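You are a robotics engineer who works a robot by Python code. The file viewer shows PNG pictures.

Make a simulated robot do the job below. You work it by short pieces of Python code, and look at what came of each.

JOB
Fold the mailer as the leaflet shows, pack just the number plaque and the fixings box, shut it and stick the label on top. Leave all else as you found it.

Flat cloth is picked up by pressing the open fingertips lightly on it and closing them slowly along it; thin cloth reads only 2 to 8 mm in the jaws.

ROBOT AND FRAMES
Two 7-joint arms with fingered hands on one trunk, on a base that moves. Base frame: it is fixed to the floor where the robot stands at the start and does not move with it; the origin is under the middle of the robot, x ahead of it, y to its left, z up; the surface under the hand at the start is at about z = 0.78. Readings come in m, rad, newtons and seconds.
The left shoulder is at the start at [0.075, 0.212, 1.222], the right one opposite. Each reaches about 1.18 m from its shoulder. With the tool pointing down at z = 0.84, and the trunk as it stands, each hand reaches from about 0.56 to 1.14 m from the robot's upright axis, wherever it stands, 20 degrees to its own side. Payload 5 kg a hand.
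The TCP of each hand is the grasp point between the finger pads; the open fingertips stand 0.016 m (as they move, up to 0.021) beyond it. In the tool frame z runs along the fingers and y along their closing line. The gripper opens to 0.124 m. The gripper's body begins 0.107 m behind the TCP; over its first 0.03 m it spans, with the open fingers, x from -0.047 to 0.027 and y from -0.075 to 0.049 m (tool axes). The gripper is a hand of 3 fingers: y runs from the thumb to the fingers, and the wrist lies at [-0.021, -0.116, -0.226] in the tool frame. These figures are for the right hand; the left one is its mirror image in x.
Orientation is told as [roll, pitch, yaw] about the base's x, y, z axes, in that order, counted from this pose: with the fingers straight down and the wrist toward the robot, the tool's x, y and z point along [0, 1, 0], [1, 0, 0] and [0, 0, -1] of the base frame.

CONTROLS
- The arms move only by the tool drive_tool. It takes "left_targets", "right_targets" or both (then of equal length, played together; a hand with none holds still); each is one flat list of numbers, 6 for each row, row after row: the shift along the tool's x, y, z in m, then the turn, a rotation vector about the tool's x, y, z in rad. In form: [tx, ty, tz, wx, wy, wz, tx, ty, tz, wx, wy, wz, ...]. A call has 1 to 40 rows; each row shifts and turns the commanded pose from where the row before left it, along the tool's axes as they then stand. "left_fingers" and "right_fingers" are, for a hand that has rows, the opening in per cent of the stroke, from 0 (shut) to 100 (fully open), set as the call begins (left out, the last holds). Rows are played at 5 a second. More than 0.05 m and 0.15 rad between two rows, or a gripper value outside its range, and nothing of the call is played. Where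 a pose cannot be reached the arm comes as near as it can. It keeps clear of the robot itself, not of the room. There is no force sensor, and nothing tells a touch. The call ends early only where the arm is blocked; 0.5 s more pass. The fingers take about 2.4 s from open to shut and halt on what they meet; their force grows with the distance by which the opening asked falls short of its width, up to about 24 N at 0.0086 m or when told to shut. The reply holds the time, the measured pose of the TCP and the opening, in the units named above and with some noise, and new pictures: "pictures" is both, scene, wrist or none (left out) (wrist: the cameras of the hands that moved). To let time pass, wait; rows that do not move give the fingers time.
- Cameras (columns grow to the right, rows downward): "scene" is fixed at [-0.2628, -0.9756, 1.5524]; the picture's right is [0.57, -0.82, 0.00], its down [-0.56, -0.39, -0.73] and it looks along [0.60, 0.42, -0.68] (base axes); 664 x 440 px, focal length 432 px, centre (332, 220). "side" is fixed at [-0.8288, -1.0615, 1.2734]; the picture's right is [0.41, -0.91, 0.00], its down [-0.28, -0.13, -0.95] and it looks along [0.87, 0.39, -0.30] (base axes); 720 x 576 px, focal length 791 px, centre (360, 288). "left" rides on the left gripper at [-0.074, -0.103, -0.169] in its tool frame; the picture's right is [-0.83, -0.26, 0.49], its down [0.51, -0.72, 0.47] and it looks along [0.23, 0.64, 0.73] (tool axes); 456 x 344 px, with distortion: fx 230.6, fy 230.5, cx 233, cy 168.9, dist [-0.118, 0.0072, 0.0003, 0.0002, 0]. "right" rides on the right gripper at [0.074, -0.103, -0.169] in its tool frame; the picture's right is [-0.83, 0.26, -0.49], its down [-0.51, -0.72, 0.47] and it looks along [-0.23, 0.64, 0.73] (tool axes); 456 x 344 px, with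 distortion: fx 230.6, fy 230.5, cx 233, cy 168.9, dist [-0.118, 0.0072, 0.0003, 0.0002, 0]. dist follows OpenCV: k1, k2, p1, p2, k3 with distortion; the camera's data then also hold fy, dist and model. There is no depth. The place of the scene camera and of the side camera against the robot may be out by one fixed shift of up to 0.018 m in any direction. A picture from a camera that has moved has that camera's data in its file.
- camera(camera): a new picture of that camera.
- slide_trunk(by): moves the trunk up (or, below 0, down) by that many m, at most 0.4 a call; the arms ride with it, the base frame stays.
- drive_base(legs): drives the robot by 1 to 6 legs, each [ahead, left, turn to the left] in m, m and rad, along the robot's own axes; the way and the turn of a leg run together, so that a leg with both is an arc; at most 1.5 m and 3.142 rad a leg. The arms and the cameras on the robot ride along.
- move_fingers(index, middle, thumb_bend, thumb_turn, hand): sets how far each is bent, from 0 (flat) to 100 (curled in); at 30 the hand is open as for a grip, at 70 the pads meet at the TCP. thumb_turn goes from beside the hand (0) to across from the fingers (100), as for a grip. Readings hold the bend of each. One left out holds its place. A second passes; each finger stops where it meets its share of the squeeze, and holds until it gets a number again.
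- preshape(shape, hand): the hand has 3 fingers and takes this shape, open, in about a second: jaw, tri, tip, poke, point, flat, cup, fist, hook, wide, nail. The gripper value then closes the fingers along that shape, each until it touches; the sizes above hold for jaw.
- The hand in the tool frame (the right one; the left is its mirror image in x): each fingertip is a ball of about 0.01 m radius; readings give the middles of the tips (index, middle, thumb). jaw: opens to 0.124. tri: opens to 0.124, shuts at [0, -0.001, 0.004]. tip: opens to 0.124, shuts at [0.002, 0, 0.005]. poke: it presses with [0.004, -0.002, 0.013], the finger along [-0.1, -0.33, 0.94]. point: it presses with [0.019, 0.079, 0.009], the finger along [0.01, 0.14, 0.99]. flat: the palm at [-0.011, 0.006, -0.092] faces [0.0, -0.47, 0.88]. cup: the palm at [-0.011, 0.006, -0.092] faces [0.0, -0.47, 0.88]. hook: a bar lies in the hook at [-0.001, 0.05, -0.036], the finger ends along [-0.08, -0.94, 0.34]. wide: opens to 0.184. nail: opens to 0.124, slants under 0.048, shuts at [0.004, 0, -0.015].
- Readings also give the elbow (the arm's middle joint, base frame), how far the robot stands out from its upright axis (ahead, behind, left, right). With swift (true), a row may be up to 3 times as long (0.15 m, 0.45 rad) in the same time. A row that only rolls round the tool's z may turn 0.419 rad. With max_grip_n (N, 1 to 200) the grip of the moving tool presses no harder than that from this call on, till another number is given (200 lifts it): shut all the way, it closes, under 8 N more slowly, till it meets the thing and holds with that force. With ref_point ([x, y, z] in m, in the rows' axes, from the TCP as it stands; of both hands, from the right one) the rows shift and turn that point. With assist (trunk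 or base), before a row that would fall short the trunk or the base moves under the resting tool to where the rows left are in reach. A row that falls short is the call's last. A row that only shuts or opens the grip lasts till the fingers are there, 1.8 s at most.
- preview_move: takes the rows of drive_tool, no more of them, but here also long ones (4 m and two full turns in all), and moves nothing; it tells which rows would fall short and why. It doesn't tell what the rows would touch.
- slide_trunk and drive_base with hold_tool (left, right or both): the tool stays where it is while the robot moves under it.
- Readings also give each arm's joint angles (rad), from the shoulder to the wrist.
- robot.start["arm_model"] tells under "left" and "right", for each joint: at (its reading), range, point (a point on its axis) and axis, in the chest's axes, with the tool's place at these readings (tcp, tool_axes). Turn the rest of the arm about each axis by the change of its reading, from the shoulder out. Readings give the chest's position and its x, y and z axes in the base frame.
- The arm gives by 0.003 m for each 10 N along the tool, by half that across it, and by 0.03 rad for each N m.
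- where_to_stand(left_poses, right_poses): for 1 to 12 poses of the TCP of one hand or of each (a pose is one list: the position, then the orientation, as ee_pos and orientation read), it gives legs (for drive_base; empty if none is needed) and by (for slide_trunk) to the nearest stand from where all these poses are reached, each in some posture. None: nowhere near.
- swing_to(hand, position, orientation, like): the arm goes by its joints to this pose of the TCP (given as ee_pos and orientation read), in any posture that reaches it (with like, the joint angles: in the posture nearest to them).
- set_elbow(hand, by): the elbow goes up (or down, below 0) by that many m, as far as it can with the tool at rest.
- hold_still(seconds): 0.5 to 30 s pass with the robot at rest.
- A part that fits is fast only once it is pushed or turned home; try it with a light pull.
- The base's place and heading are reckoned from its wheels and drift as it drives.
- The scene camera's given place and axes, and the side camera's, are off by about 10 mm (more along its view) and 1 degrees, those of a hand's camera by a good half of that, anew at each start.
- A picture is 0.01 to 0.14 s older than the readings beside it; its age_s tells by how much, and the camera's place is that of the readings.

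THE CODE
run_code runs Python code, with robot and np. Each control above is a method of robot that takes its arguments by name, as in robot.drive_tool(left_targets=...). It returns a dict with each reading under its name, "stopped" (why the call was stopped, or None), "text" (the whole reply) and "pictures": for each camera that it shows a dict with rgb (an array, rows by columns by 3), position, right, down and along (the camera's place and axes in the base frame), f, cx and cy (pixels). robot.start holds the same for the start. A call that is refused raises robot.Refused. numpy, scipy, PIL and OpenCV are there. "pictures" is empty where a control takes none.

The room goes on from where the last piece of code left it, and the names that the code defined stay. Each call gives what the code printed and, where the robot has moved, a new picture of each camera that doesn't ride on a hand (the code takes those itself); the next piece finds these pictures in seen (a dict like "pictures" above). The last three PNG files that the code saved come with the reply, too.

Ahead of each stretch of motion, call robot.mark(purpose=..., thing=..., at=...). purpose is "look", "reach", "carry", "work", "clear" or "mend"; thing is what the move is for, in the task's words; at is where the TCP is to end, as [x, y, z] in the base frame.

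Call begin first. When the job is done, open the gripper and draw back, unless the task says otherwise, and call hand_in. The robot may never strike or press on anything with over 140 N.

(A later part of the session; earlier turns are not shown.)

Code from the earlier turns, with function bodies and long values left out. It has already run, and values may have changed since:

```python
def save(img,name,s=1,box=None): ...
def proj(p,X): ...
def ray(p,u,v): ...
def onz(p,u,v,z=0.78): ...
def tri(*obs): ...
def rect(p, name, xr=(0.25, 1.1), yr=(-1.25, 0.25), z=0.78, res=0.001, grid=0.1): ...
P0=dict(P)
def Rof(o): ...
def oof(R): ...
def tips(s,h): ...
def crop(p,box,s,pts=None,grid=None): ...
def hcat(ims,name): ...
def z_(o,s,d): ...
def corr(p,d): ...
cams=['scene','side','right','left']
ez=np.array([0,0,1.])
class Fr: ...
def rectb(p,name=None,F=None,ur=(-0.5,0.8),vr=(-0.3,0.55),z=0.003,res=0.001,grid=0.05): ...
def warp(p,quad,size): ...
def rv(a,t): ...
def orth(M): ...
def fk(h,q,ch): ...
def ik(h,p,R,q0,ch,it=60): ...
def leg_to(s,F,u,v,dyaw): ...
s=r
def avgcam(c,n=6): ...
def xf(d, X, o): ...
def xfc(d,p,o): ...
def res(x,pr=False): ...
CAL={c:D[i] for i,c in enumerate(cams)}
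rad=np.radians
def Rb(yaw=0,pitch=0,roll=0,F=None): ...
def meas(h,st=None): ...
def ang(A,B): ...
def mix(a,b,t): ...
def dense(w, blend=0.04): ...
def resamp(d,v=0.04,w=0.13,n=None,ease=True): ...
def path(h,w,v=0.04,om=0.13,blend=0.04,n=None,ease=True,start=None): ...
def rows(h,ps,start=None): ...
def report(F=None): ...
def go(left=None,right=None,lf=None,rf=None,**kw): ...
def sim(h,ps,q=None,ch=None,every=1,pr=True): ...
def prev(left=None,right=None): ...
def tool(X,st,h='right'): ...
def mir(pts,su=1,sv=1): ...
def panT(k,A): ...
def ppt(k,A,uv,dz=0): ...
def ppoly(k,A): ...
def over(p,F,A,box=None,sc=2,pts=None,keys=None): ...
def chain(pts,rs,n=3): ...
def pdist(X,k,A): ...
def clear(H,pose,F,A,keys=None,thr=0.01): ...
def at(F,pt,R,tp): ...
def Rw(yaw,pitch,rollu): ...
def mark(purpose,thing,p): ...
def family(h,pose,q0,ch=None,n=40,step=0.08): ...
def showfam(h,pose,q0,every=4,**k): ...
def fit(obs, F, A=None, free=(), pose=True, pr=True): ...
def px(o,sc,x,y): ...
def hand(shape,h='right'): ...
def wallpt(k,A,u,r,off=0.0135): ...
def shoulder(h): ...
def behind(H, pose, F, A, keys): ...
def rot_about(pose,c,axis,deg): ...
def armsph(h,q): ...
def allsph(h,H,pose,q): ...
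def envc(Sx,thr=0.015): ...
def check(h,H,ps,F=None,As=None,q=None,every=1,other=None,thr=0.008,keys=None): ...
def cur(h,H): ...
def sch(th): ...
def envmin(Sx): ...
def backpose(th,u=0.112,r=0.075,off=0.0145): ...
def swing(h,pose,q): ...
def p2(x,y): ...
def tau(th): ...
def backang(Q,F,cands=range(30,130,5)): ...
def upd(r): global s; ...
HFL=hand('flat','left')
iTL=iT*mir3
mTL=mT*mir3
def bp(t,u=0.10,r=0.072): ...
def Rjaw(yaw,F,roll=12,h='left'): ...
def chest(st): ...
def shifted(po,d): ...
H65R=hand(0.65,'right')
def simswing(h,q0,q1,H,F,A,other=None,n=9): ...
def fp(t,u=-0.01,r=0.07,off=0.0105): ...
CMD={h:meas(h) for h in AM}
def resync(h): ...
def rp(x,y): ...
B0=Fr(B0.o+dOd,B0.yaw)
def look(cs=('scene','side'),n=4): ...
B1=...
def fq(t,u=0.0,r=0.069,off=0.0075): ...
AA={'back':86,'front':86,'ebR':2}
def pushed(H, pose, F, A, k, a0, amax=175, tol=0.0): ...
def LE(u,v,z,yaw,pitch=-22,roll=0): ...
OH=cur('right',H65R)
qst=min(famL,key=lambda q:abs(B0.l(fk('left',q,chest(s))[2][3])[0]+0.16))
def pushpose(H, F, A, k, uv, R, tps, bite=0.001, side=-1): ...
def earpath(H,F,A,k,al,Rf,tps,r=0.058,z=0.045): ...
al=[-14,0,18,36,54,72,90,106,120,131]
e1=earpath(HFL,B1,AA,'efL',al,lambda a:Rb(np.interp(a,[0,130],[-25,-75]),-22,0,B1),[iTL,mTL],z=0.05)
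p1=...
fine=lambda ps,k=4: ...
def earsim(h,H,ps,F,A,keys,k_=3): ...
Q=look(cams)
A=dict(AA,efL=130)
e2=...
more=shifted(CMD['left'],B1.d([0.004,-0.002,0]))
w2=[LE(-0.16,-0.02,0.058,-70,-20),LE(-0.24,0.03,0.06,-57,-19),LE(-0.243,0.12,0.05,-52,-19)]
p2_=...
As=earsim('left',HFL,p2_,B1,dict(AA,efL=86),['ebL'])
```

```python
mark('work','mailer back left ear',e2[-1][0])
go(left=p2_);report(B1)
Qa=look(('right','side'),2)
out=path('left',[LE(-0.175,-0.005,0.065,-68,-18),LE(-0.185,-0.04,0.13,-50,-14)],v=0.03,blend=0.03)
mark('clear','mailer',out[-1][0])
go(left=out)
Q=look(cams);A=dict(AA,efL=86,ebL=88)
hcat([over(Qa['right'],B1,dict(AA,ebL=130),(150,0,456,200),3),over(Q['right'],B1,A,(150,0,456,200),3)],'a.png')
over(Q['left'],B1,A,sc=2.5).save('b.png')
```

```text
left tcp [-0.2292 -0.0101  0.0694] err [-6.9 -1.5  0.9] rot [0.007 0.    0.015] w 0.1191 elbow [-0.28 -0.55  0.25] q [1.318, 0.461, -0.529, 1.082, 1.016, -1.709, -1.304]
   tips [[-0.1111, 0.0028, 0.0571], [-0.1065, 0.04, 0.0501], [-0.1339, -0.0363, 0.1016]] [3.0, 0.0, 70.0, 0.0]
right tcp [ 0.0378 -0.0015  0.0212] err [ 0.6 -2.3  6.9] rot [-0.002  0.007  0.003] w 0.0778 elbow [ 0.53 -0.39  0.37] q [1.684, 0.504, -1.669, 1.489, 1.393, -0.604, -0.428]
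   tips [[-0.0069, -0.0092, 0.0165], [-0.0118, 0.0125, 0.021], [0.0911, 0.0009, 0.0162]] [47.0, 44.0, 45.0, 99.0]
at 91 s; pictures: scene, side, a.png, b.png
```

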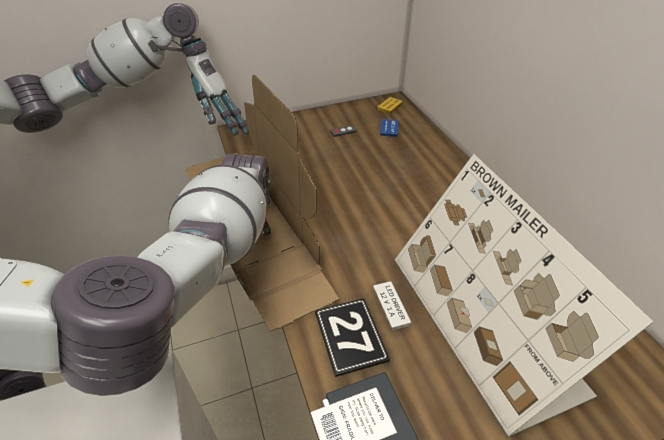

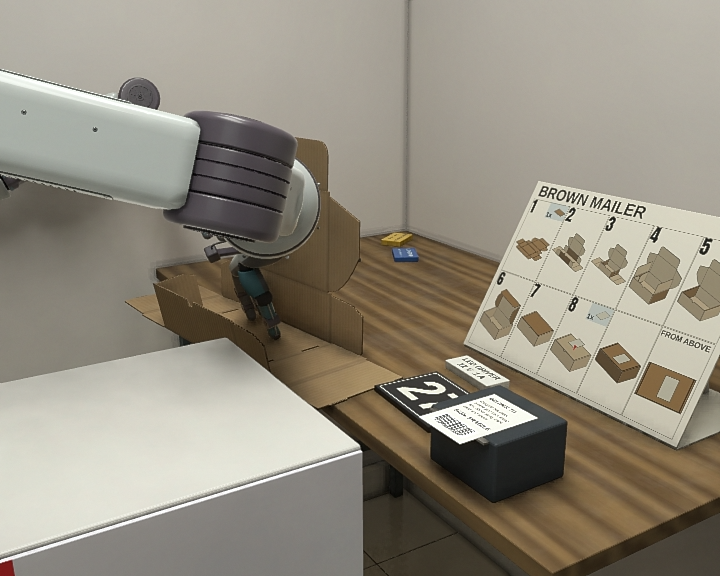

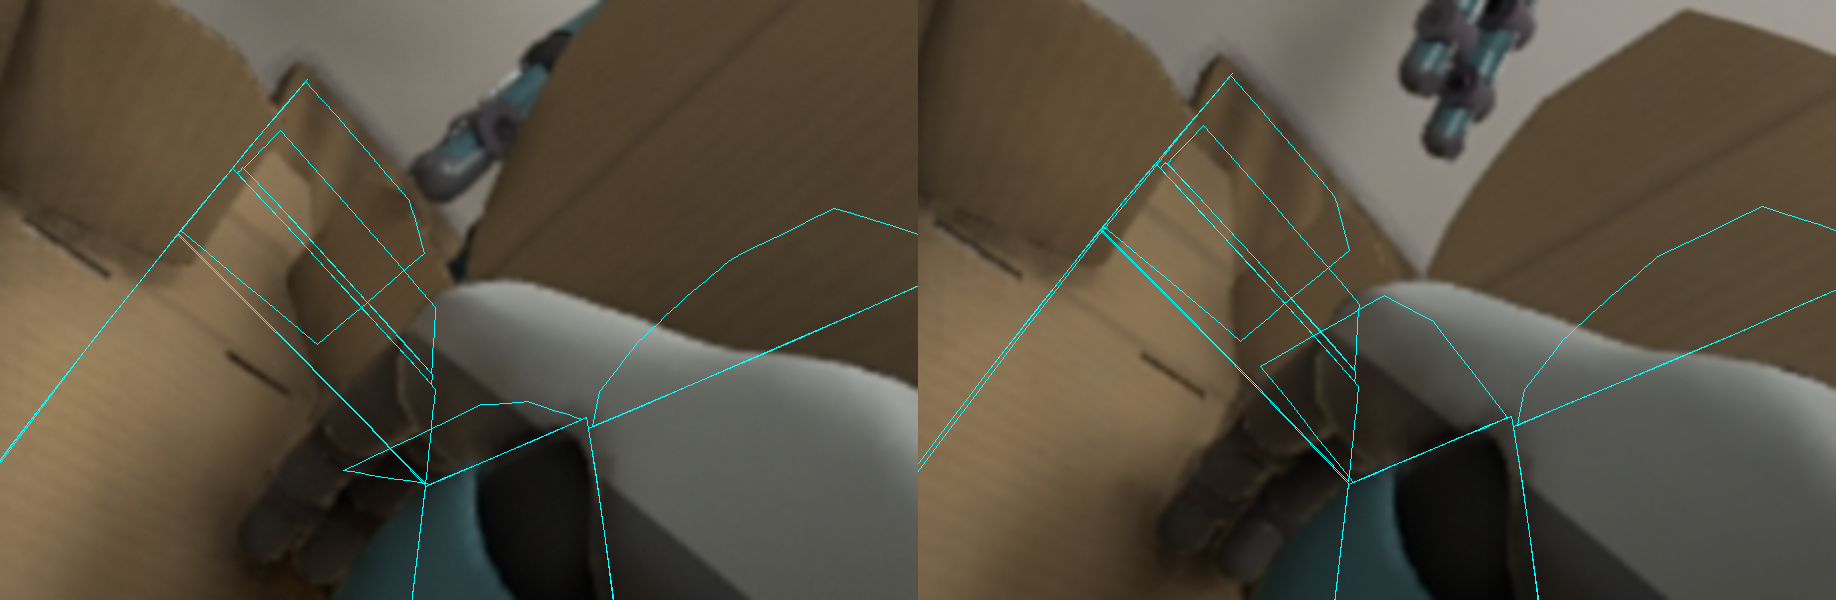

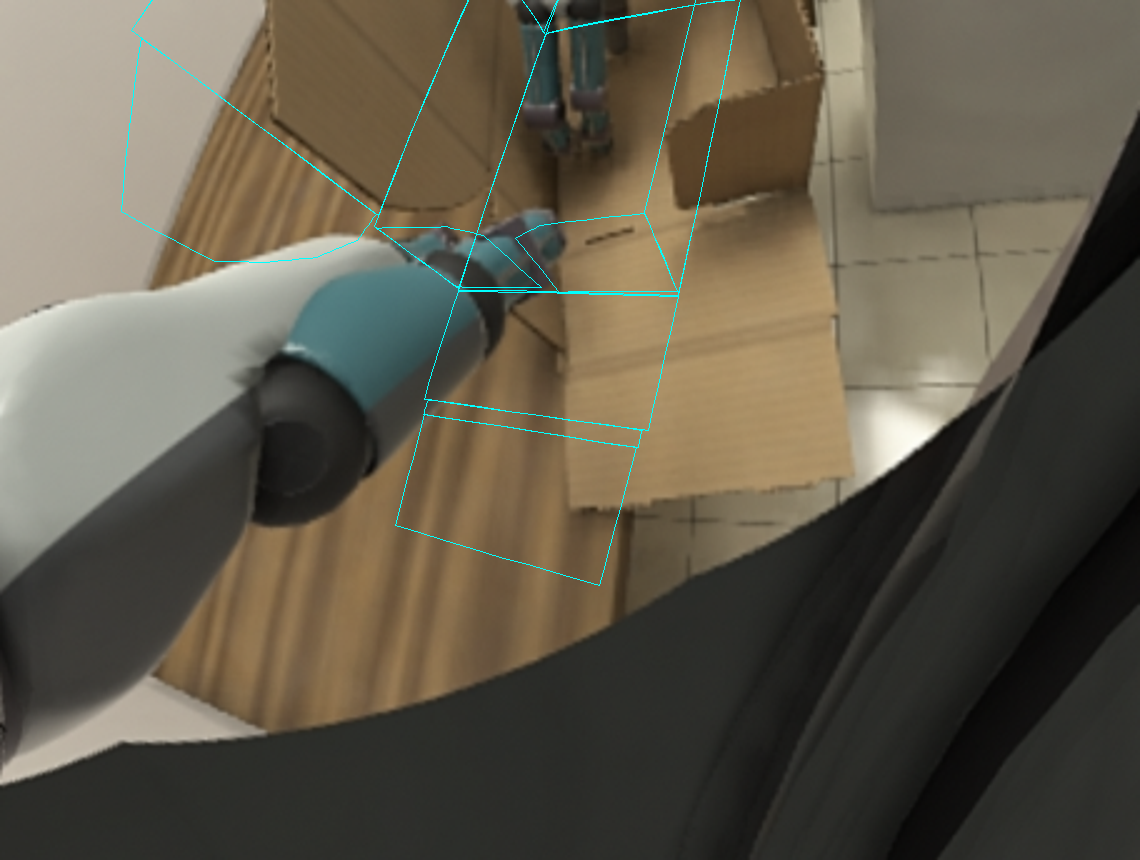

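```python
crop(Q['left'],(140,0,360,220),5.5).save('a.png')
hcat([crop(Q['scene'],(180,60,420,390),3.5),crop(corr(P0['scene'],CAL['scene']),(290,270,420,390),5)],'b.png')
crop(Q['side'],(110,130,480,430),4).save('c.png')
report(B1)
```

```text
left tcp [-0.2907 -0.1077  0.1307] err [-1.3 -1.   1.8] rot [ 0.003  0.004 -0.005] w 0.1191 elbow [-0.35 -0.64  0.23] q [1.124, 0.66, -0.298, 1.426, 1.096, -1.731, -0.89]
   tips [[-0.1851, -0.0422, 0.1319], [-0.1978, -0.0115, 0.1225], [-0.1953, -0.095, 0.17]] [0.0, 0.0, 70.0, 0.0]
right tcp [0.0373 0.0009 0.0198] err [0.  0.1 5.5] rot [ 0.002 -0.002 -0.002] w 0.0796 elbow [ 0.53 -0.39  0.36] q [1.688, 0.499, -1.674, 1.485, 1.381, -0.611, -0.414]
   tips [[-0.0108, -0.0074, 0.0146], [-0.0131, 0.0158, 0.0201], [0.0906, 0.0031, 0.0153]] [45.0, 44.0, 45.0, 99.0]
at 91 s; pictures: a.png, b.png, c.png
```

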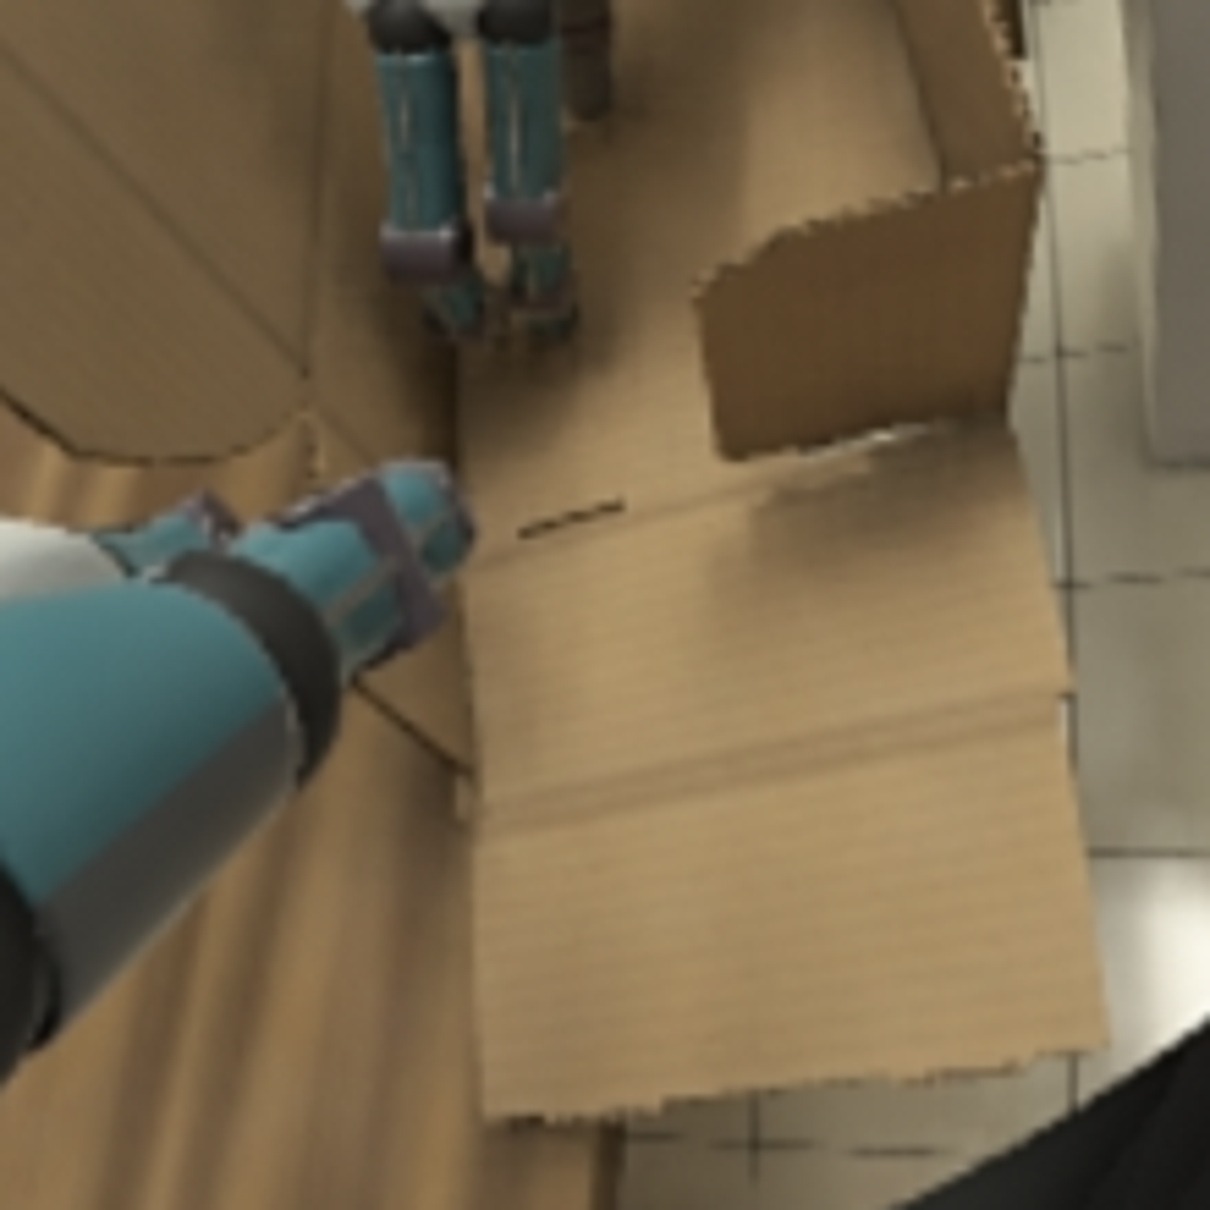

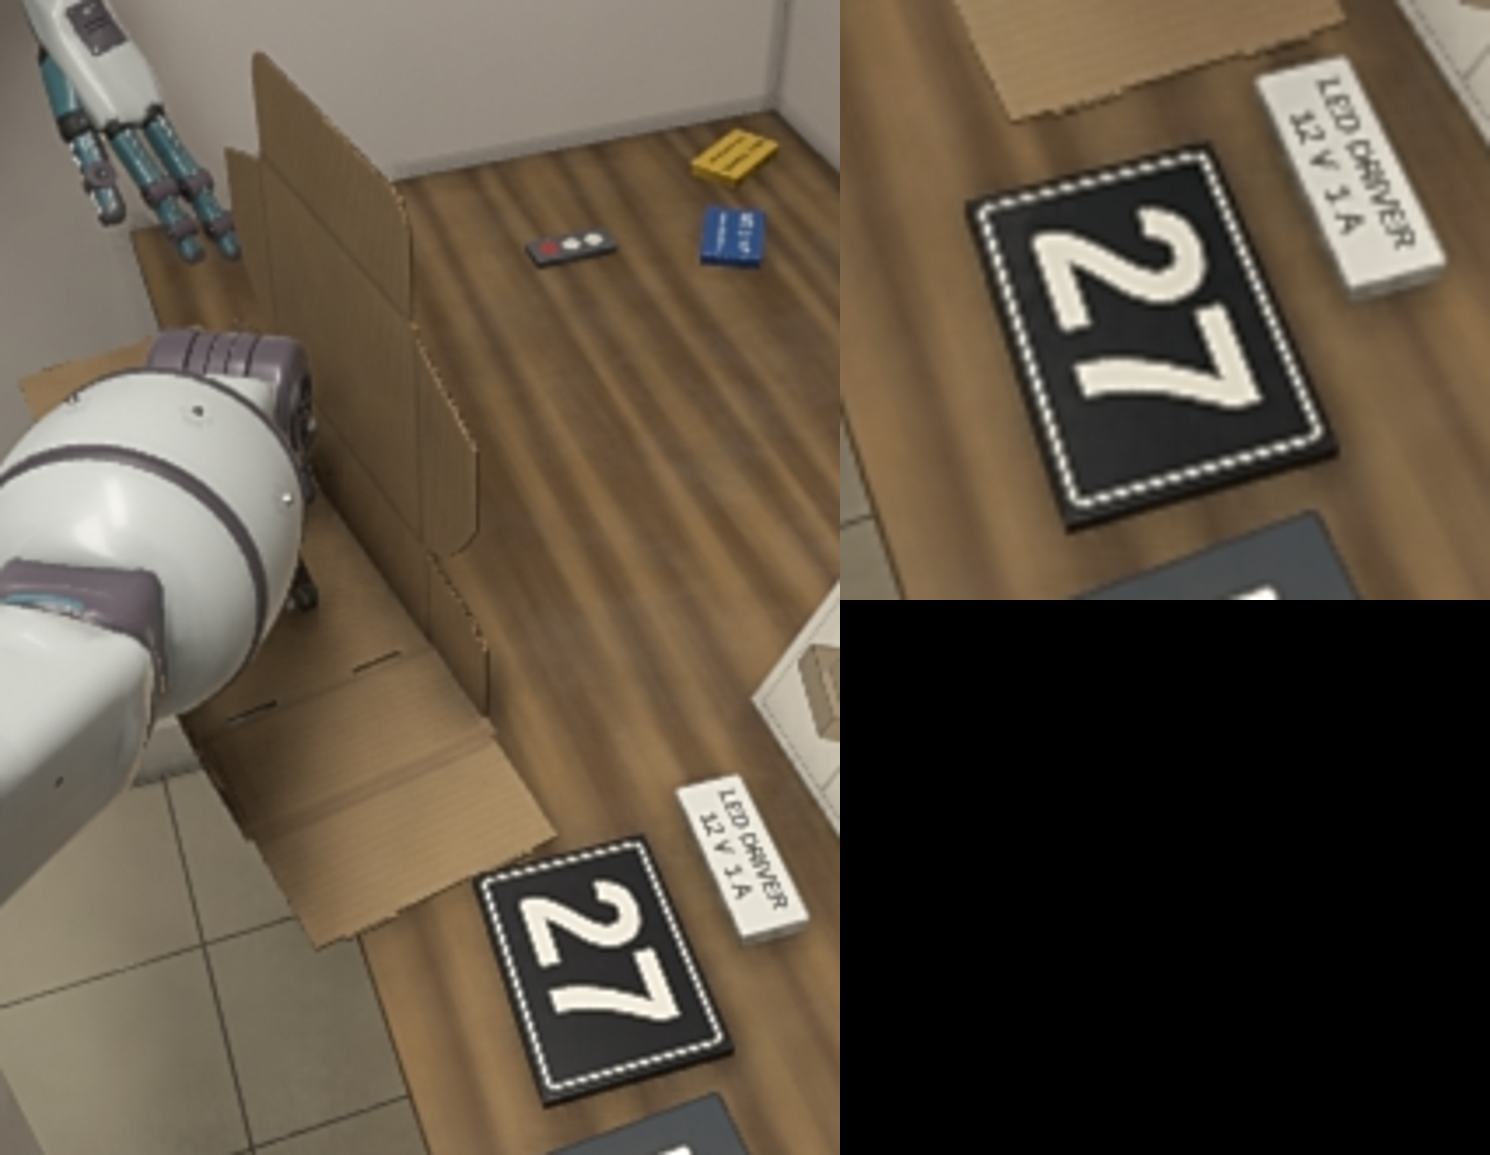

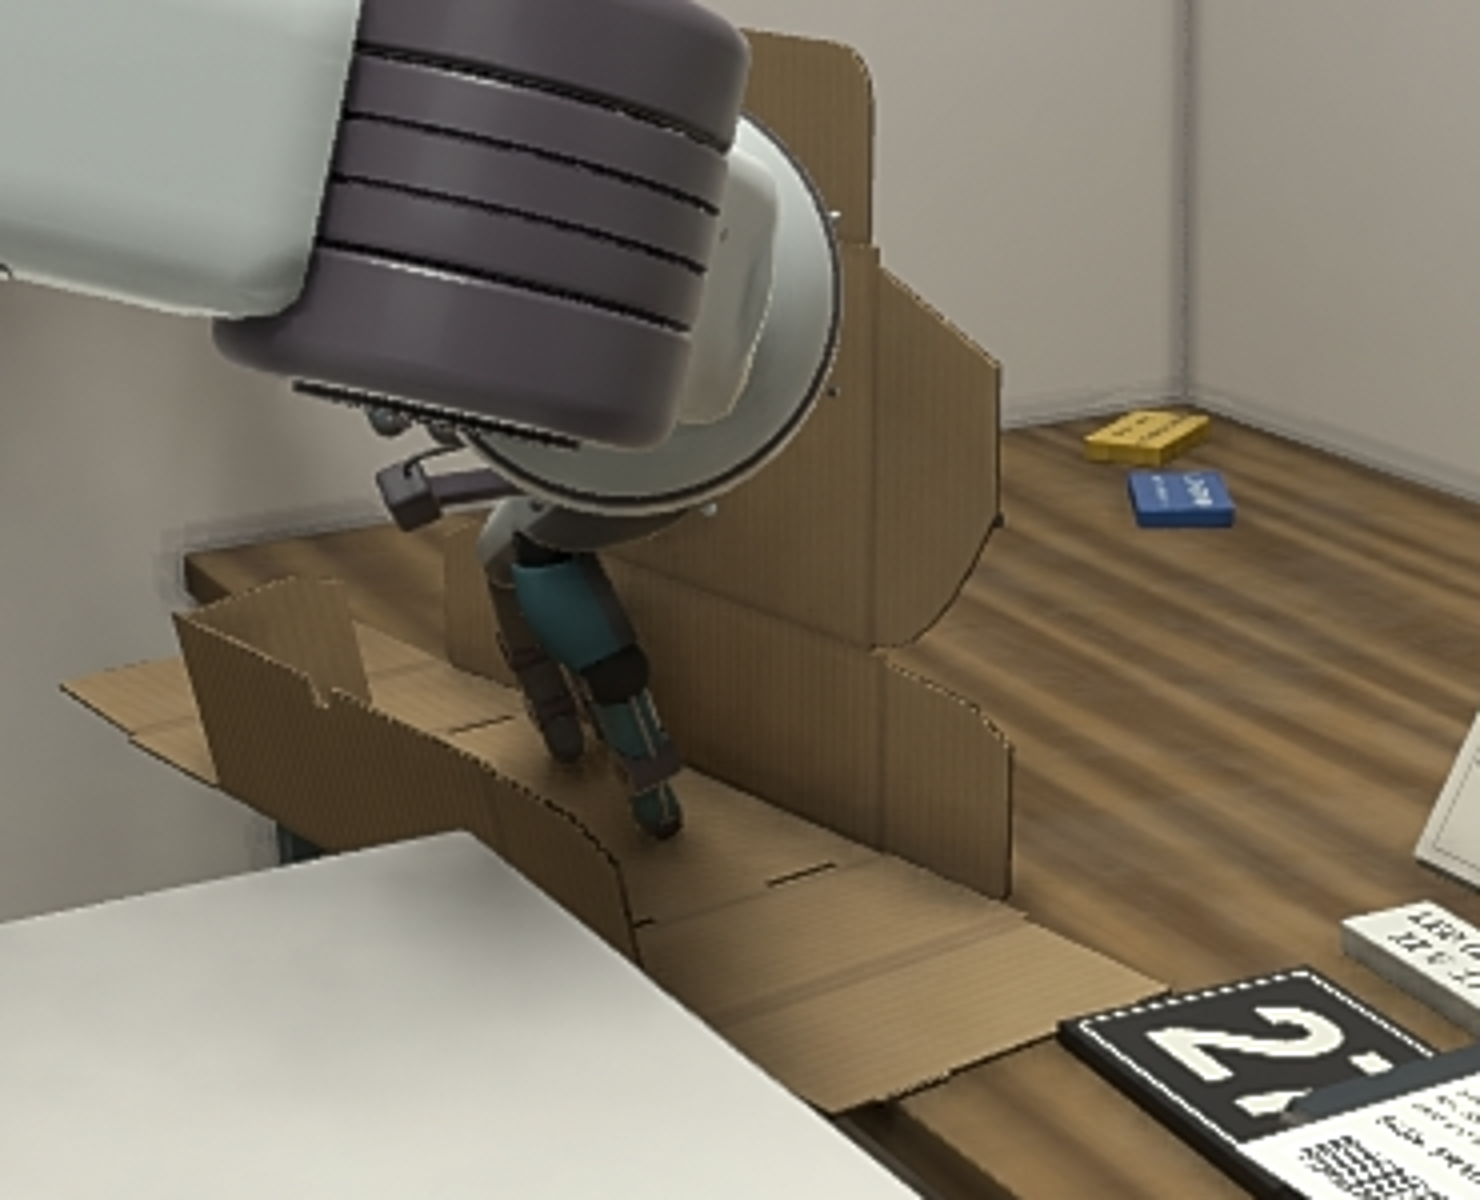

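```python
L_,R_,Sd,Sc=Q['left'],Q['right'],Q['side'],Q['scene']
def ob_(p,o,sc,lst): return [(p,k,uv,px(o,sc,x,y)) for k,uv,x,y in lst]
obs=ob_(Sc,(180,60),3.5,[('siR',(.313,.08),557,835),('siR',(.313,-.08),317,947),('base',(.126,.028),353,672),('base',(.126,.063),401,653),('base',(.126,-.063),228,722),('lfR',(.202,.308),477,450),('lfL',(-.202,.308),227,148),('siL',(-.313,-.08),20,384)])\
+ob_(Sd,(110,130),4,[('siR',(.313,.08),1171,987),('siL',(-.313,-.08),60,686),('front',(-.13,-.174),174,615),('base',(.126,.028),768,884),('lfR',(.202,.308),999,365),('ebR',(.211,.091),1009,898),('ebR',(.211,.157),1012,745),('efL',(-.211,-.157),344,581),('efR',(.211,-.157),617,862)])\
+ob_(L_,(140,0),5.5,[('siL',(-.313,.08),484,1117),('siL',(-.313,-.08),1108,1047),('efL',(-.211,-.091),724,460),('efL',(-.211,-.157),697,290),('front',(-.13,-.174),1038,160),('base',(-.126,.063),519,535),('base',(-.126,.028),625,505),('ebL',(-.211,.091),470,772)])
B1,AA=fit(obs,Fr(B0.w([0.04,-0.18,0]),B0.yaw+rad(10)),dict(AA,ebL=0,soL=0),free=('back','lid','front','efL','ebL','ebR','efR','soL'))
report(B1)
print(B0.l(B1.w(np.array([[-.131,.088,0],[.131,.088,0],[.131,-.088,0],[-.131,-.088,0],[.316,.08,0],[.316,-.08,0],[-.316,.08,0]]))).round(3))
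over(L_,B1,AA,(140,0,360,220),5.5).save('a.png');over(Sd,B1,AA,(110,200,420,420),4.5).save('b.png')
```

```text
res [[-0.4, -0.2], [0.5, -0.0], [0.1, -0.3], [-0.5, -0.2], [0.2, 0.0], [0.6, 1.6], [-1.6, 0.8], [-0.3, -0.4], [-0.5, 0.5], [0.2, 0.1], [0.7, -0.3], [-0.3, 0.1], [1.0, 1.7], [0.1, 0.5], [0.1, 0.2], [-1.0, 1.0], [0.3, 0.7], [-0.5, 1.2], [-0.0, 0.7], [0.2, -0.0], [-0.5, -0.2], [0.4, -0.5], [-0.2, -0.3], [-0.6, -0.4], [0.3, 1.2]] 
frame [ 0.0394 -0.1856  0.    ] yaw 9.40 {'back': 88.1, 'front': 81.0, 'ebR': 0.5, 'efL': 87.4, 'ebL': 6.1, 'soL': 0.1, 'lid': 0.7, 'efR': -0.6}
left tcp [-0.3442  0.029   0.1307] err [-1.5 -0.6  1.8] rot [ 0.004  0.003 -0.005] w 0.1191 elbow [-0.35 -0.64  0.23] q [1.124, 0.66, -0.298, 1.426, 1.096, -1.731, -0.89]
   tips [[-0.224, 0.061, 0.1319], [-0.2274, 0.0941, 0.1225], [-0.2492, 0.0134, 0.17]] [0.0, 0.0, 70.0, 0.0]
right tcp [0.0012 0.0376 0.0198] err [0.1 0.1 5.5] rot [ 0.001 -0.002 -0.002] w 0.0796 elbow [ 0.53 -0.39  0.36] q [1.688, 0.499, -1.674, 1.485, 1.381, -0.611, -0.414]
   tips [[-0.0472, 0.0436, 0.0146], [-0.0427, 0.0664, 0.0201], [0.0529, 0.0242, 0.0153]] [45.0, 44.0, 45.0, 99.0]
[[-0.104 -0.12   0.   ]
 [ 0.154 -0.077  0.   ]
 [ 0.183 -0.251  0.   ]
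 [-0.075 -0.294  0.   ]
 [ 0.338 -0.055  0.   ]
 [ 0.364 -0.213  0.   ]
 [-0.285 -0.158  0.   ]]
at 91 s; pictures: a.png, b.png
```

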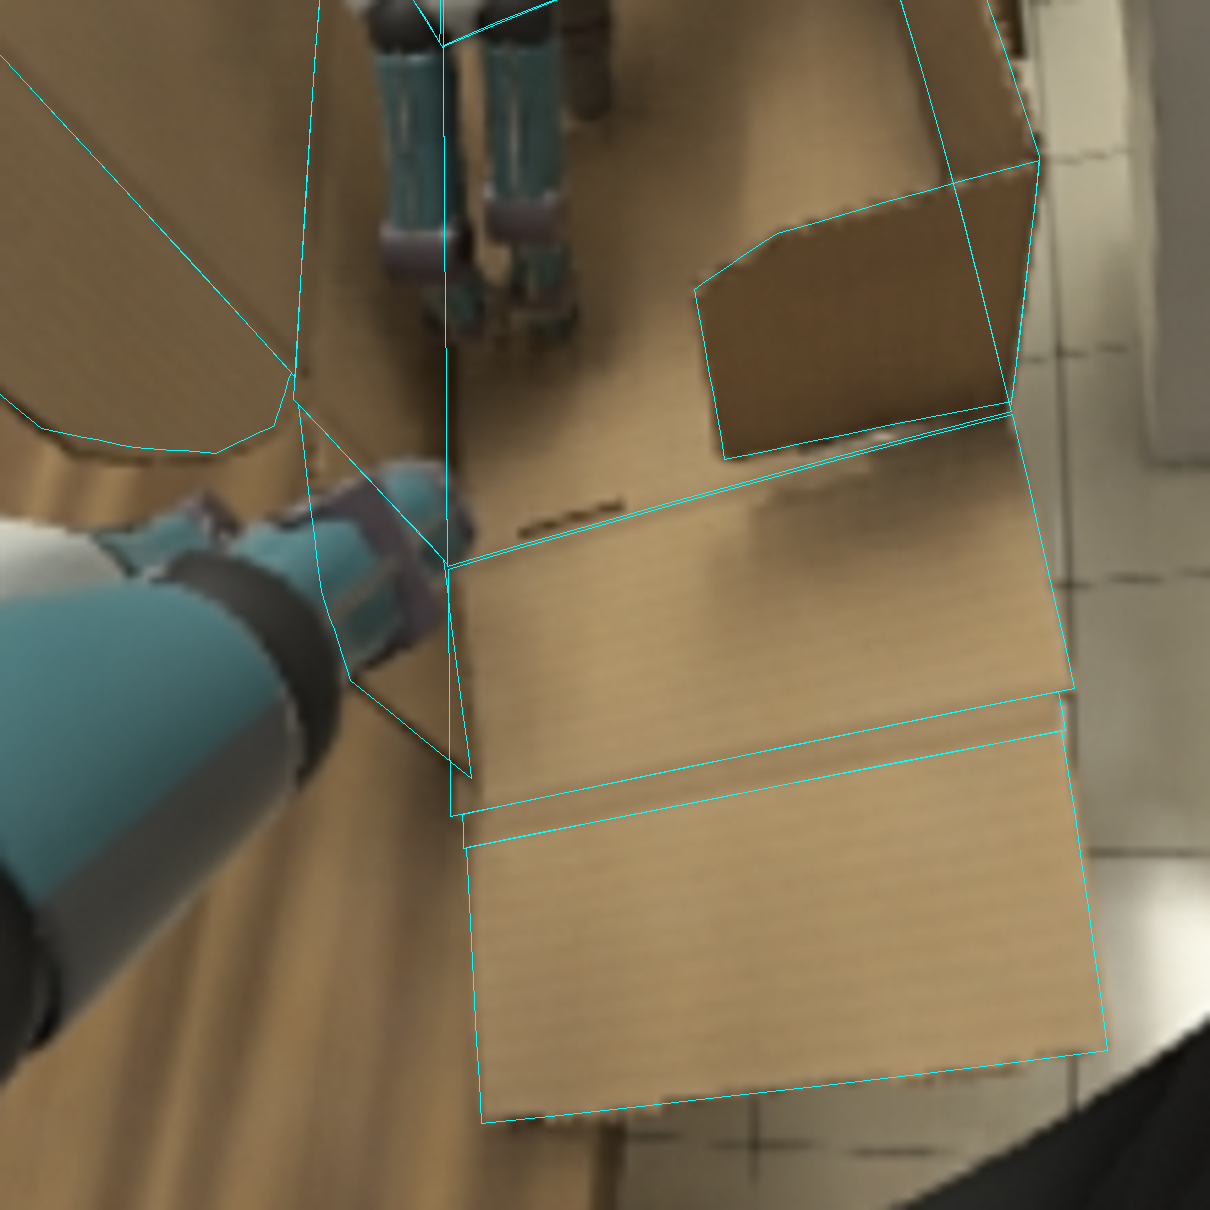

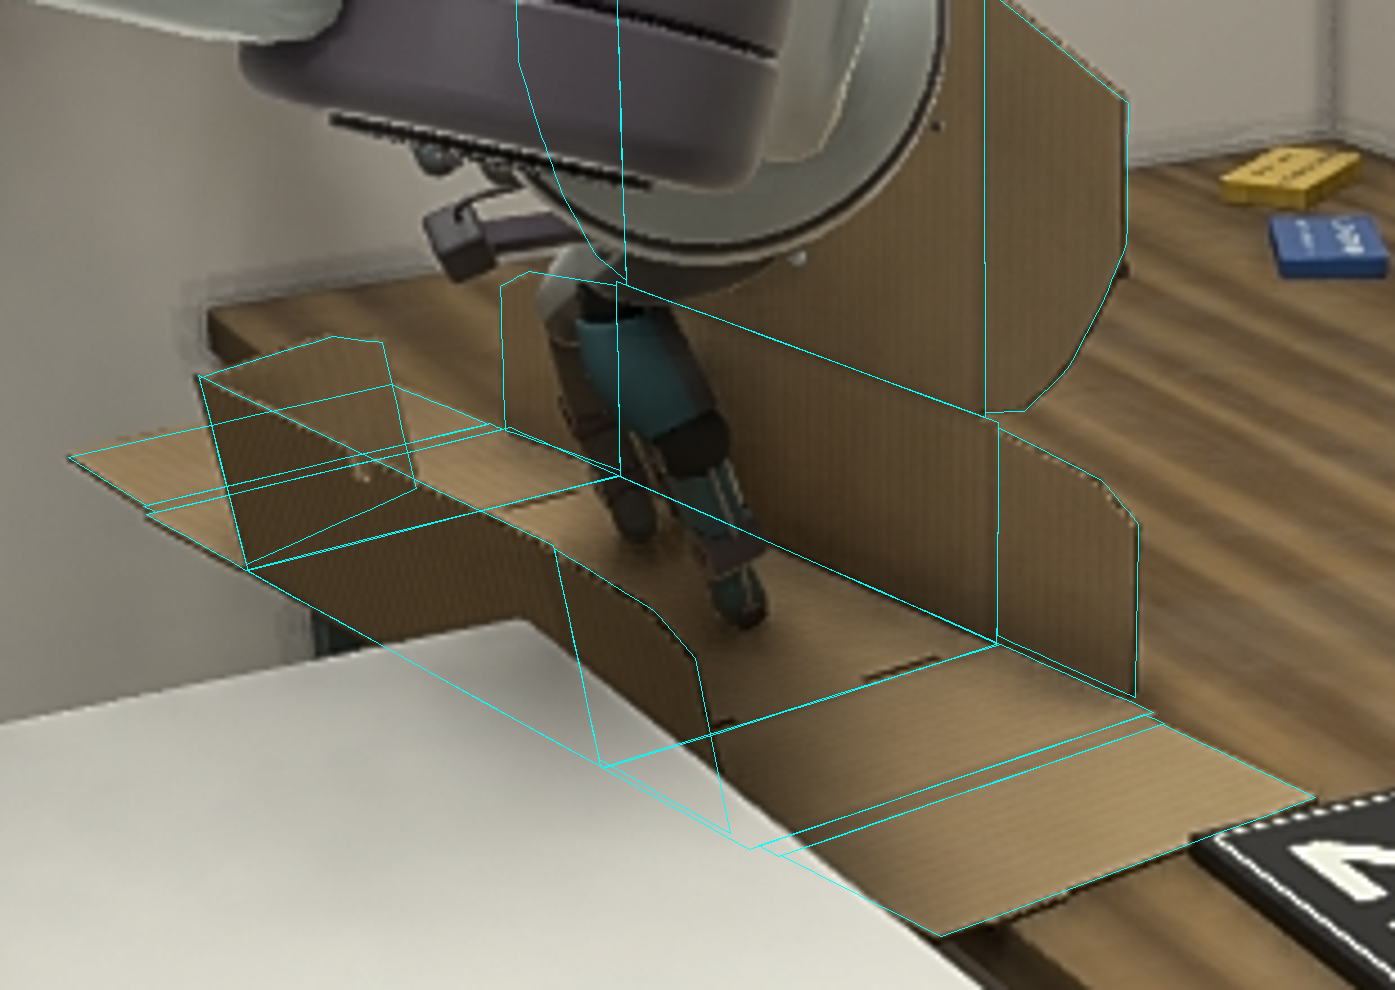

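```python
def sides(H,pose,F,A,k):
    X=F.l(pose[0]+H[:,:3]@pose[1].T);d,dz=pdist(X,k,A);c=d-H[:,3];o=[]
    for m in (dz>0,dz<=0):
        if m.any(): i=np.where(m)[0][c[m].argmin()];o.append((round(c[i]*1000),int(i),round(X[i,2],3)))
        else: o.append(None)
    hi=(dz<=0)&(X[:,2]>0.045);return 'in',o[0],'out',o[1],'outhigh',round(c[hi].min()*1000) if hi.any() else None
AA.update(ebL=2,lid=0,soL=0,efR=0,ebR=0)
OH=cur('right',H65R)
def RE(a): return Rb(np.interp(a,[0,60,130],[-96,-92,-80]),np.interp(a,[0,90],[-16,-18]),0,B1)
def earpath2(H,F,A,k,al,Rf,tps,r=0.06,zlow=0.019):
    out=[]
    for a,po in zip(al,earpath(H,F,A,k,al,Rf,tps,r=r,z=0.025)):
        z=min(F.l(po[0]+po[1]@t)[2] for t in tps);out.append(shifted(po,ez*(zlow-z)))
    return out
al=[-14,0,12,25,40,56,72,90,106,120,133]
e2=earpath2(HFL,B1,AA,'ebL',al,RE,[iTL,mTL])
for a,po in zip(al,e2): print(a,B1.l(po[0]+po[1]@iTL).round(3),sides(HFL,po,B1,dict(AA,ebL=a),'ebL'))
app=path('left',[at(B1,[-0.235,0.122,0.085],RE(0),iTL),e2[0]],v=0.03,blend=0.02)
qs=check('left',HFL,app,B1,AA,other=OH,thr=0.01)
qs=check('left',HFL,e2,B1,[dict(AA,ebL=max(a,2)) for a in al],other=OH,thr=0.005,q=qs[-1])
print([clear(H65R,meas('right'),B1,dict(AA,ebL=a),keys=['ebL','back','lid'],thr=0.03) for a in (120,130)])
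```

```text
-14 [-0.185  0.116  0.029] ('in', (19, 29, np.float64(0.068)), 'out', (-3, 14, np.float64(0.063)), 'outhigh', -3)
0 [-0.19   0.102  0.029] ('in', (17, 29, np.float64(0.068)), 'out', (0, 19, np.float64(0.029)), 'outhigh', 1)
12 [-0.191  0.089  0.029] ('in', (18, 29, np.float64(0.068)), 'out', (0, 19, np.float64(0.029)), 'outhigh', 3)
25 [-0.19   0.075  0.029] ('in', None, 'out', (0, 19, np.float64(0.029)), 'outhigh', 6)
40 [-0.184  0.06   0.029] ('in', None, 'out', (0, 19, np.float64(0.029)), 'outhigh', 8)
56 [-0.174  0.046  0.029] ('in', None, 'out', (0, 19, np.float64(0.029)), 'outhigh', 10)
72 [-0.161  0.036  0.029] ('in', None, 'out', (0, 19, np.float64(0.029)), 'outhigh', 11)
90 [-0.151 -0.003  0.029] ('in', None, 'out', (0, 9, np.float64(0.019)), 'outhigh', 11)
106 [-0.132 -0.005  0.029] ('in', None, 'out', (0, 9, np.float64(0.019)), 'outhigh', 11)
120 [-0.116 -0.002  0.029] ('in', None, 'out', (0, 9, np.float64(0.019)), 'outhigh', 11)
133 [-0.102  0.004  0.029] ('in', None, 'out', (0, 9, np.float64(0.019)), 'outhigh', 10)
0  m0.28 q [ 1.2  0.6 -0.3  1.3  1.1 -1.7 -1. ] el [-0.35 -0.63  0.23] {}
1  m0.27 q [ 1.2  0.6 -0.4  1.2  1.1 -1.7 -1.1] el [-0.33 -0.6   0.25] {}
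2  m0.28 q [ 1.3  0.6 -0.4  1.1  1.1 -1.7 -1.3] el [-0.32 -0.57  0.27] {}
3  m0.29 q [ 1.4  0.5 -0.5  0.9  1.1 -1.7 -1.5] el [-0.3  -0.54  0.3 ] {}
4  m0.31 q [ 1.5  0.5 -0.5  0.7  1.1 -1.7 -1.6] el [-0.28 -0.51  0.32] {}
5  m0.34 q [ 1.5  0.4 -0.5  0.7  1.  -1.7 -1.6] el [-0.27 -0.51  0.31] {}
6  m0.36 q [ 1.4  0.4 -0.5  0.7  1.  -1.6 -1.6] el [-0.26 -0.51  0.3 ] {}
7  m0.37 q [ 1.4  0.4 -0.5  0.7  1.  -1.6 -1.6] el [-0.26 -0.51  0.29] {'table': (9, 9), 'ebL': (6, 29, 'in')}
0  m0.37 q [ 1.4  0.4 -0.5  0.7  1.  -1.6 -1.6] el [-0.26 -0.51  0.29] {'table': (9, 9)}
1  m0.35 q [ 1.4  0.4 -0.5  0.8  1.1 -1.7 -1.6] el [-0.27 -0.53  0.28] {'table': (9, 9), 'ebL': (2, 19, 'out')}
2  m0.34 q [ 1.3  0.5 -0.5  0.9  1.1 -1.7 -1.5] el [-0.28 -0.54  0.26] {'table': (9, 9), 'ebL': (0, 19, 'out')}
3  m0.33 q [ 1.3  0.5 -0.5  1.   1.1 -1.7 -1.5] el [-0.29 -0.56  0.25] {'table': (9, 9), 'ebL': (0, 19, 'out')}
4  m0.32 q [ 1.3  0.5 -0.5  1.1  1.1 -1.7 -1.4] el [-0.3  -0.58  0.24] {'table': (9, 9), 'ebL': (0, 19, 'out')}
5  m0.31 q [ 1.2  0.5 -0.5  1.2  1.1 -1.7 -1.3] el [-0.31 -0.59  0.23] {'table': (9, 9), 'ebL': (0, 19, 'out')}
6  m0.31 q [ 1.2  0.5 -0.5  1.2  1.1 -1.7 -1.3] el [-0.31 -0.6   0.22] {'table': (9, 9), 'ebL': (0, 19, 'out')}
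7  m0.30 q [ 1.1  0.6 -0.4  1.4  1.1 -1.7 -1.1] el [-0.32 -0.64  0.2 ] {'table': (9, 9), 'ebL': (0, 9, 'out')}
8  m0.31 q [ 1.1  0.6 -0.4  1.5  1.  -1.7 -1. ] el [-0.32 -0.65  0.19] {'table': (9, 9), 'efL': (-5, 19, 'in'), 'ebL': (0, 9, 'out')}
9  m0.32 q [ 1.   0.6 -0.4  1.5  1.  -1.7 -1. ] el [-0.31 -0.65  0.18] {'table': (9, 9), 'efL': (0, 15, 'in'), 'ebL': (0, 9, 'out')}
10  m0.32 q [ 1.   0.5 -0.5  1.5  1.  -1.7 -0.9] el [-0.3  -0.64  0.18] {'table': (9, 9), 'efL': (-12, 29, 'out'), 'ebL': (0, 9, 'out'), 'other': (29, 9, 17)}
[{'back': (12, 9, 'in'), 'lid': (25, 3, 'in'), 'table': (6, 19)}, {'ebL': (19, 14, 'in'), 'back': (12, 9, 'in'), 'lid': (25, 3, 'in'), 'table': (6, 19)}]
at 91 s; pictures: none, as the robot has not moved
```

```python
def RE(a): return Rb(np.interp(a,[0,25,60,130],[-101,-99,-92,-80]),np.interp(a,[0,90],[-16,-19]),np.interp(a,[0,60],[8,0]),B1)
def earpath2(H,F,A,k,al,Rf,tps,r=0.06,zf=None):
    out=[]
    for a in al:
        zl=zf(a);po=earpath(H,F,A,k,[a],Rf,tps,r=r,z=zl+0.002)[0]
        z=min(F.l(po[0]+po[1]@t)[2] for t in tps);out.append(shifted(po,ez*(zl-z)))
    return out
zf=lambda a:np.interp(a,[0,40,90],[0.0165,0.028,0.043])
al=[-16,-6,2,10,18,26,38,52,66,80,93,106,118,128,134]
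e2=earpath2(HFL,B1,AA,'ebL',al,RE,[iTL,mTL],zf=zf)
for a,po in zip(al[:7],e2): print(a,B1.l(po[0]+po[1]@iTL).round(3),sides(HFL,po,B1,dict(AA,ebL=a),'ebL'))
app=path('left',[at(B1,[-0.24,0.122,0.085],RE(0),iTL),shifted(e2[0],B1.d([-0.012,0,0.012])),e2[0]],v=0.03,blend=0.02)
qs=check('left',HFL,app,B1,AA,other=OH,thr=0.01,every=2)
qs=check('left',HFL,e2[5:],B1,[dict(AA,ebL=max(a,2)) for a in al[5:]],other=OH,thr=0.005,q=qs[-1],every=2)
prev(left=app+e2[1:])
```

```text
-16 [-0.184  0.12   0.022] ('in', (20, 29, np.float64(0.057)), 'out', (-3, 14, np.float64(0.056)), 'outhigh', -3)
-6 [-0.188  0.108  0.022] ('in', (21, 29, np.float64(0.057)), 'out', (-1, 15, np.float64(0.047)), 'outhigh', -1)
2 [-0.19   0.1    0.023] ('in', (20, 29, np.float64(0.058)), 'out', (0, 19, np.float64(0.023)), 'outhigh', 1)
10 [-0.191  0.091  0.026] ('in', (20, 29, np.float64(0.061)), 'out', (0, 19, np.float64(0.026)), 'outhigh', 4)
18 [-0.191  0.083  0.029] ('in', (21, 29, np.float64(0.065)), 'out', (0, 19, np.float64(0.029)), 'outhigh', 4)
26 [-0.19   0.074  0.032] ('in', None, 'out', (0, 19, np.float64(0.032)), 'outhigh', 6)
38 [-0.185  0.062  0.036] ('in', None, 'out', (0, 19, np.float64(0.036)), 'outhigh', 5)
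0  m0.28 q [ 1.2  0.6 -0.3  1.4  1.1 -1.7 -1. ] el [-0.35 -0.63  0.23] {}
2  m0.31 q [ 1.3  0.6 -0.4  1.1  1.1 -1.7 -1.3] el [-0.33 -0.59  0.26] {}
4  m0.34 q [ 1.4  0.5 -0.5  0.9  1.1 -1.7 -1.7] el [-0.3  -0.54  0.3 ] {}
6  m0.41 q [ 1.4  0.5 -0.5  0.8  1.1 -1.6 -1.8] el [-0.28 -0.52  0.29] {}
8  m0.44 q [ 1.4  0.4 -0.5  0.8  1.1 -1.6 -1.8] el [-0.26 -0.52  0.28] {'table': (6, 9), 'ebL': (9, 29, 'out')}
0  m0.36 q [ 1.3  0.5 -0.5  1.   1.1 -1.7 -1.6] el [-0.3  -0.56  0.25] {'table': (13, 9), 'ebL': (0, 19, 'out')}
2  m0.30 q [ 1.2  0.5 -0.5  1.2  1.1 -1.7 -1.4] el [-0.31 -0.59  0.23] {'ebL': (0, 19, 'out')}
4  m0.26 q [ 1.1  0.6 -0.4  1.4  1.1 -1.7 -1.2] el [-0.33 -0.63  0.21] {'ebL': (0, 9, 'out')}
6  m0.26 q [ 1.1  0.6 -0.4  1.5  1.  -1.7 -1. ] el [-0.32 -0.64  0.2 ] {'efL': (0, 19, 'in'), 'ebL': (0, 9, 'out')}
8  m0.27 q [ 1.1  0.6 -0.4  1.5  1.  -1.7 -0.9] el [-0.31 -0.64  0.19] {'efL': (-6, 29, 'out'), 'ebL': (0, 9, 'out'), 'other': (32, 7, 3)}
9  m0.27 q [ 1.1  0.5 -0.5  1.5  1.  -1.7 -0.9] el [-0.3  -0.63  0.19] {'efL': (-6, 29, 'in'), 'ebL': (0, 9, 'out'), 'other': (26, 7, 3)}
every row is in reach
left fingertips at the last pose, as now bent (base frame): [[0.281, -0.245, 0.835], [0.31, -0.262, 0.824], [0.258, -0.199, 0.876]]
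at 91 s; pictures: scene, side
```

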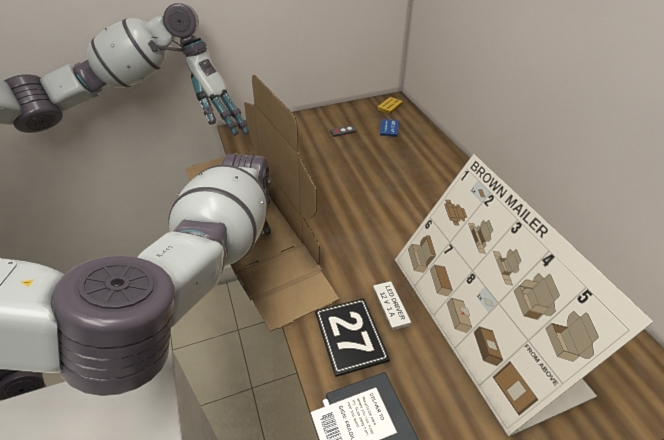

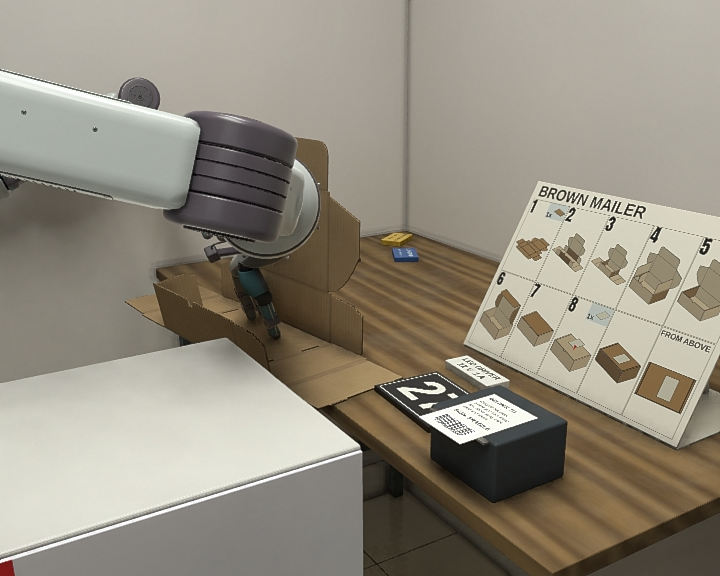

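```python
import inspect
print(AA)
print(len(app),len(e2))
report(B1)
```

```text
{'back': np.float64(88.11597367480279), 'front': np.float64(80.95019003768212), 'ebR': 0, 'efL': np.float64(87.40075992227297), 'ebL': 2, 'soL': 0, 'lid': 0, 'efR': 0}
9 15
left tcp [-0.3442  0.029   0.1307] err [-1.5 -0.6  1.8] rot [ 0.004  0.003 -0.005] w 0.1191 elbow [-0.35 -0.64  0.23] q [1.124, 0.66, -0.298, 1.426, 1.096, -1.731, -0.89]
   tips [[-0.224, 0.061, 0.1319], [-0.2274, 0.0941, 0.1225], [-0.2492, 0.0134, 0.17]] [0.0, 0.0, 70.0, 0.0]
right tcp [0.0012 0.0376 0.0198] err [0.1 0.1 5.5] rot [ 0.001 -0.002 -0.002] w 0.0796 elbow [ 0.53 -0.39  0.36] q [1.688, 0.499, -1.674, 1.485, 1.381, -0.611, -0.414]
   tips [[-0.0472, 0.0436, 0.0146], [-0.0427, 0.0664, 0.0201], [0.0529, 0.0242, 0.0153]] [45.0, 44.0, 45.0, 99.0]
at 91 s; pictures: none, as the robot has not moved
```

```python
mark('mend','back-left ear of the mailer',e2[-1][0])
print(go(left=app+e2[1:6]));report(B1)
P=look(('scene','side','right'))
A=dict(AA,ebL=26)
def bx(p,c,w,h):
    u,v=proj(p,np.array([c]))[0];return (int(u-w),int(v-h),int(u+w),int(v+h))
c=B1.w([-0.1,0.05,0.04])
hcat([over(P['scene'],B1,A,bx(P['scene'],c,70,70),5),over(P['side'],B1,A,bx(P['side'],c,90,70),5)]).save('a.png')
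over(P['right'],B1,A,None,2).save('b.png')
```

```text
True
left tcp [-0.3078  0.1118  0.0407] err [-0.1  0.7  2.7] rot [0.001 0.001 0.001] w 0.1191 elbow [-0.3  -0.56  0.25] q [1.293, 0.506, -0.499, 1.019, 1.058, -1.656, -1.578]
   tips [[-0.1911, 0.0754, 0.0333], [-0.1748, 0.1041, 0.0268], [-0.2351, 0.0445, 0.072]] [1.0, 0.0, 70.0, 0.0]
right tcp [0.0011 0.0376 0.0198] err [-0.1  0.2  5.5] rot [ 0.001 -0.002 -0.002] w 0.0796 elbow [ 0.53 -0.39  0.36] q [1.688, 0.499, -1.674, 1.485, 1.381, -0.611, -0.414]
   tips [[-0.0473, 0.0437, 0.0146], [-0.0429, 0.0665, 0.0201], [0.0526, 0.0254, 0.0158]] [45.0, 44.0, 45.0, 99.0]
Traceback (most recent call last):
  File "code69", line 8, in <module>
    hcat([over(P['scene'],B1,A,bx(P['scene'],c,70,70),5),over(P['side'],B1,A,bx(P['side'],c,90,70),5)]).save('a.png')
    ~~~~^^^^^^^^^^^^^^^^^^^^^^^^^^^^^^^^^^^^^^^^^^^^^^^^^^^^^^^^^^^^^^^^^^^^^^^^^^^^^^^^^^^^^^^^^^^^^^^
TypeError: hcat() missing 1 required positional argument: 'name'
at 94 s; pictures: scene, side
```

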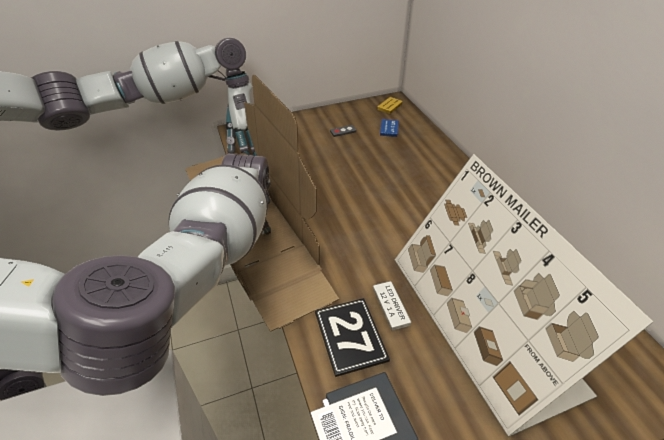

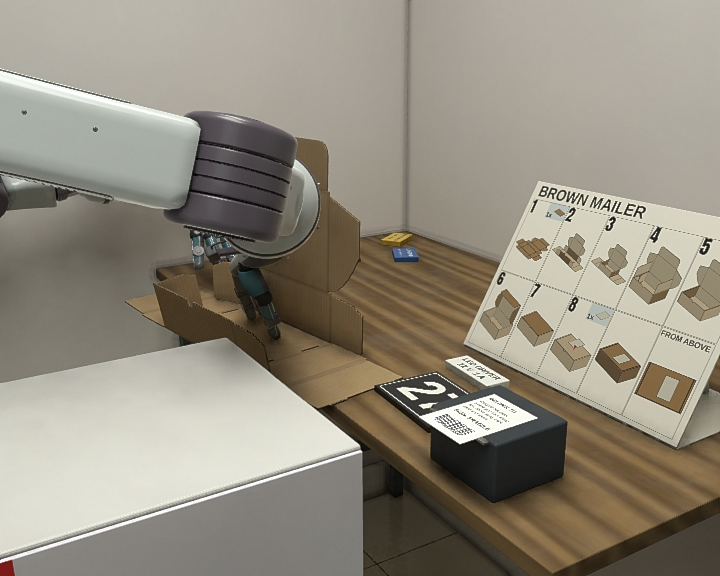

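```python
hcat([over(P['scene'],B1,A,bx(P['scene'],c,70,70),5),over(P['side'],B1,A,bx(P['side'],c,90,70),5)],'a.png')
over(P['right'],B1,A,None,2).save('b.png')
```

```text
at 94 s; pictures: a.png, b.png
```

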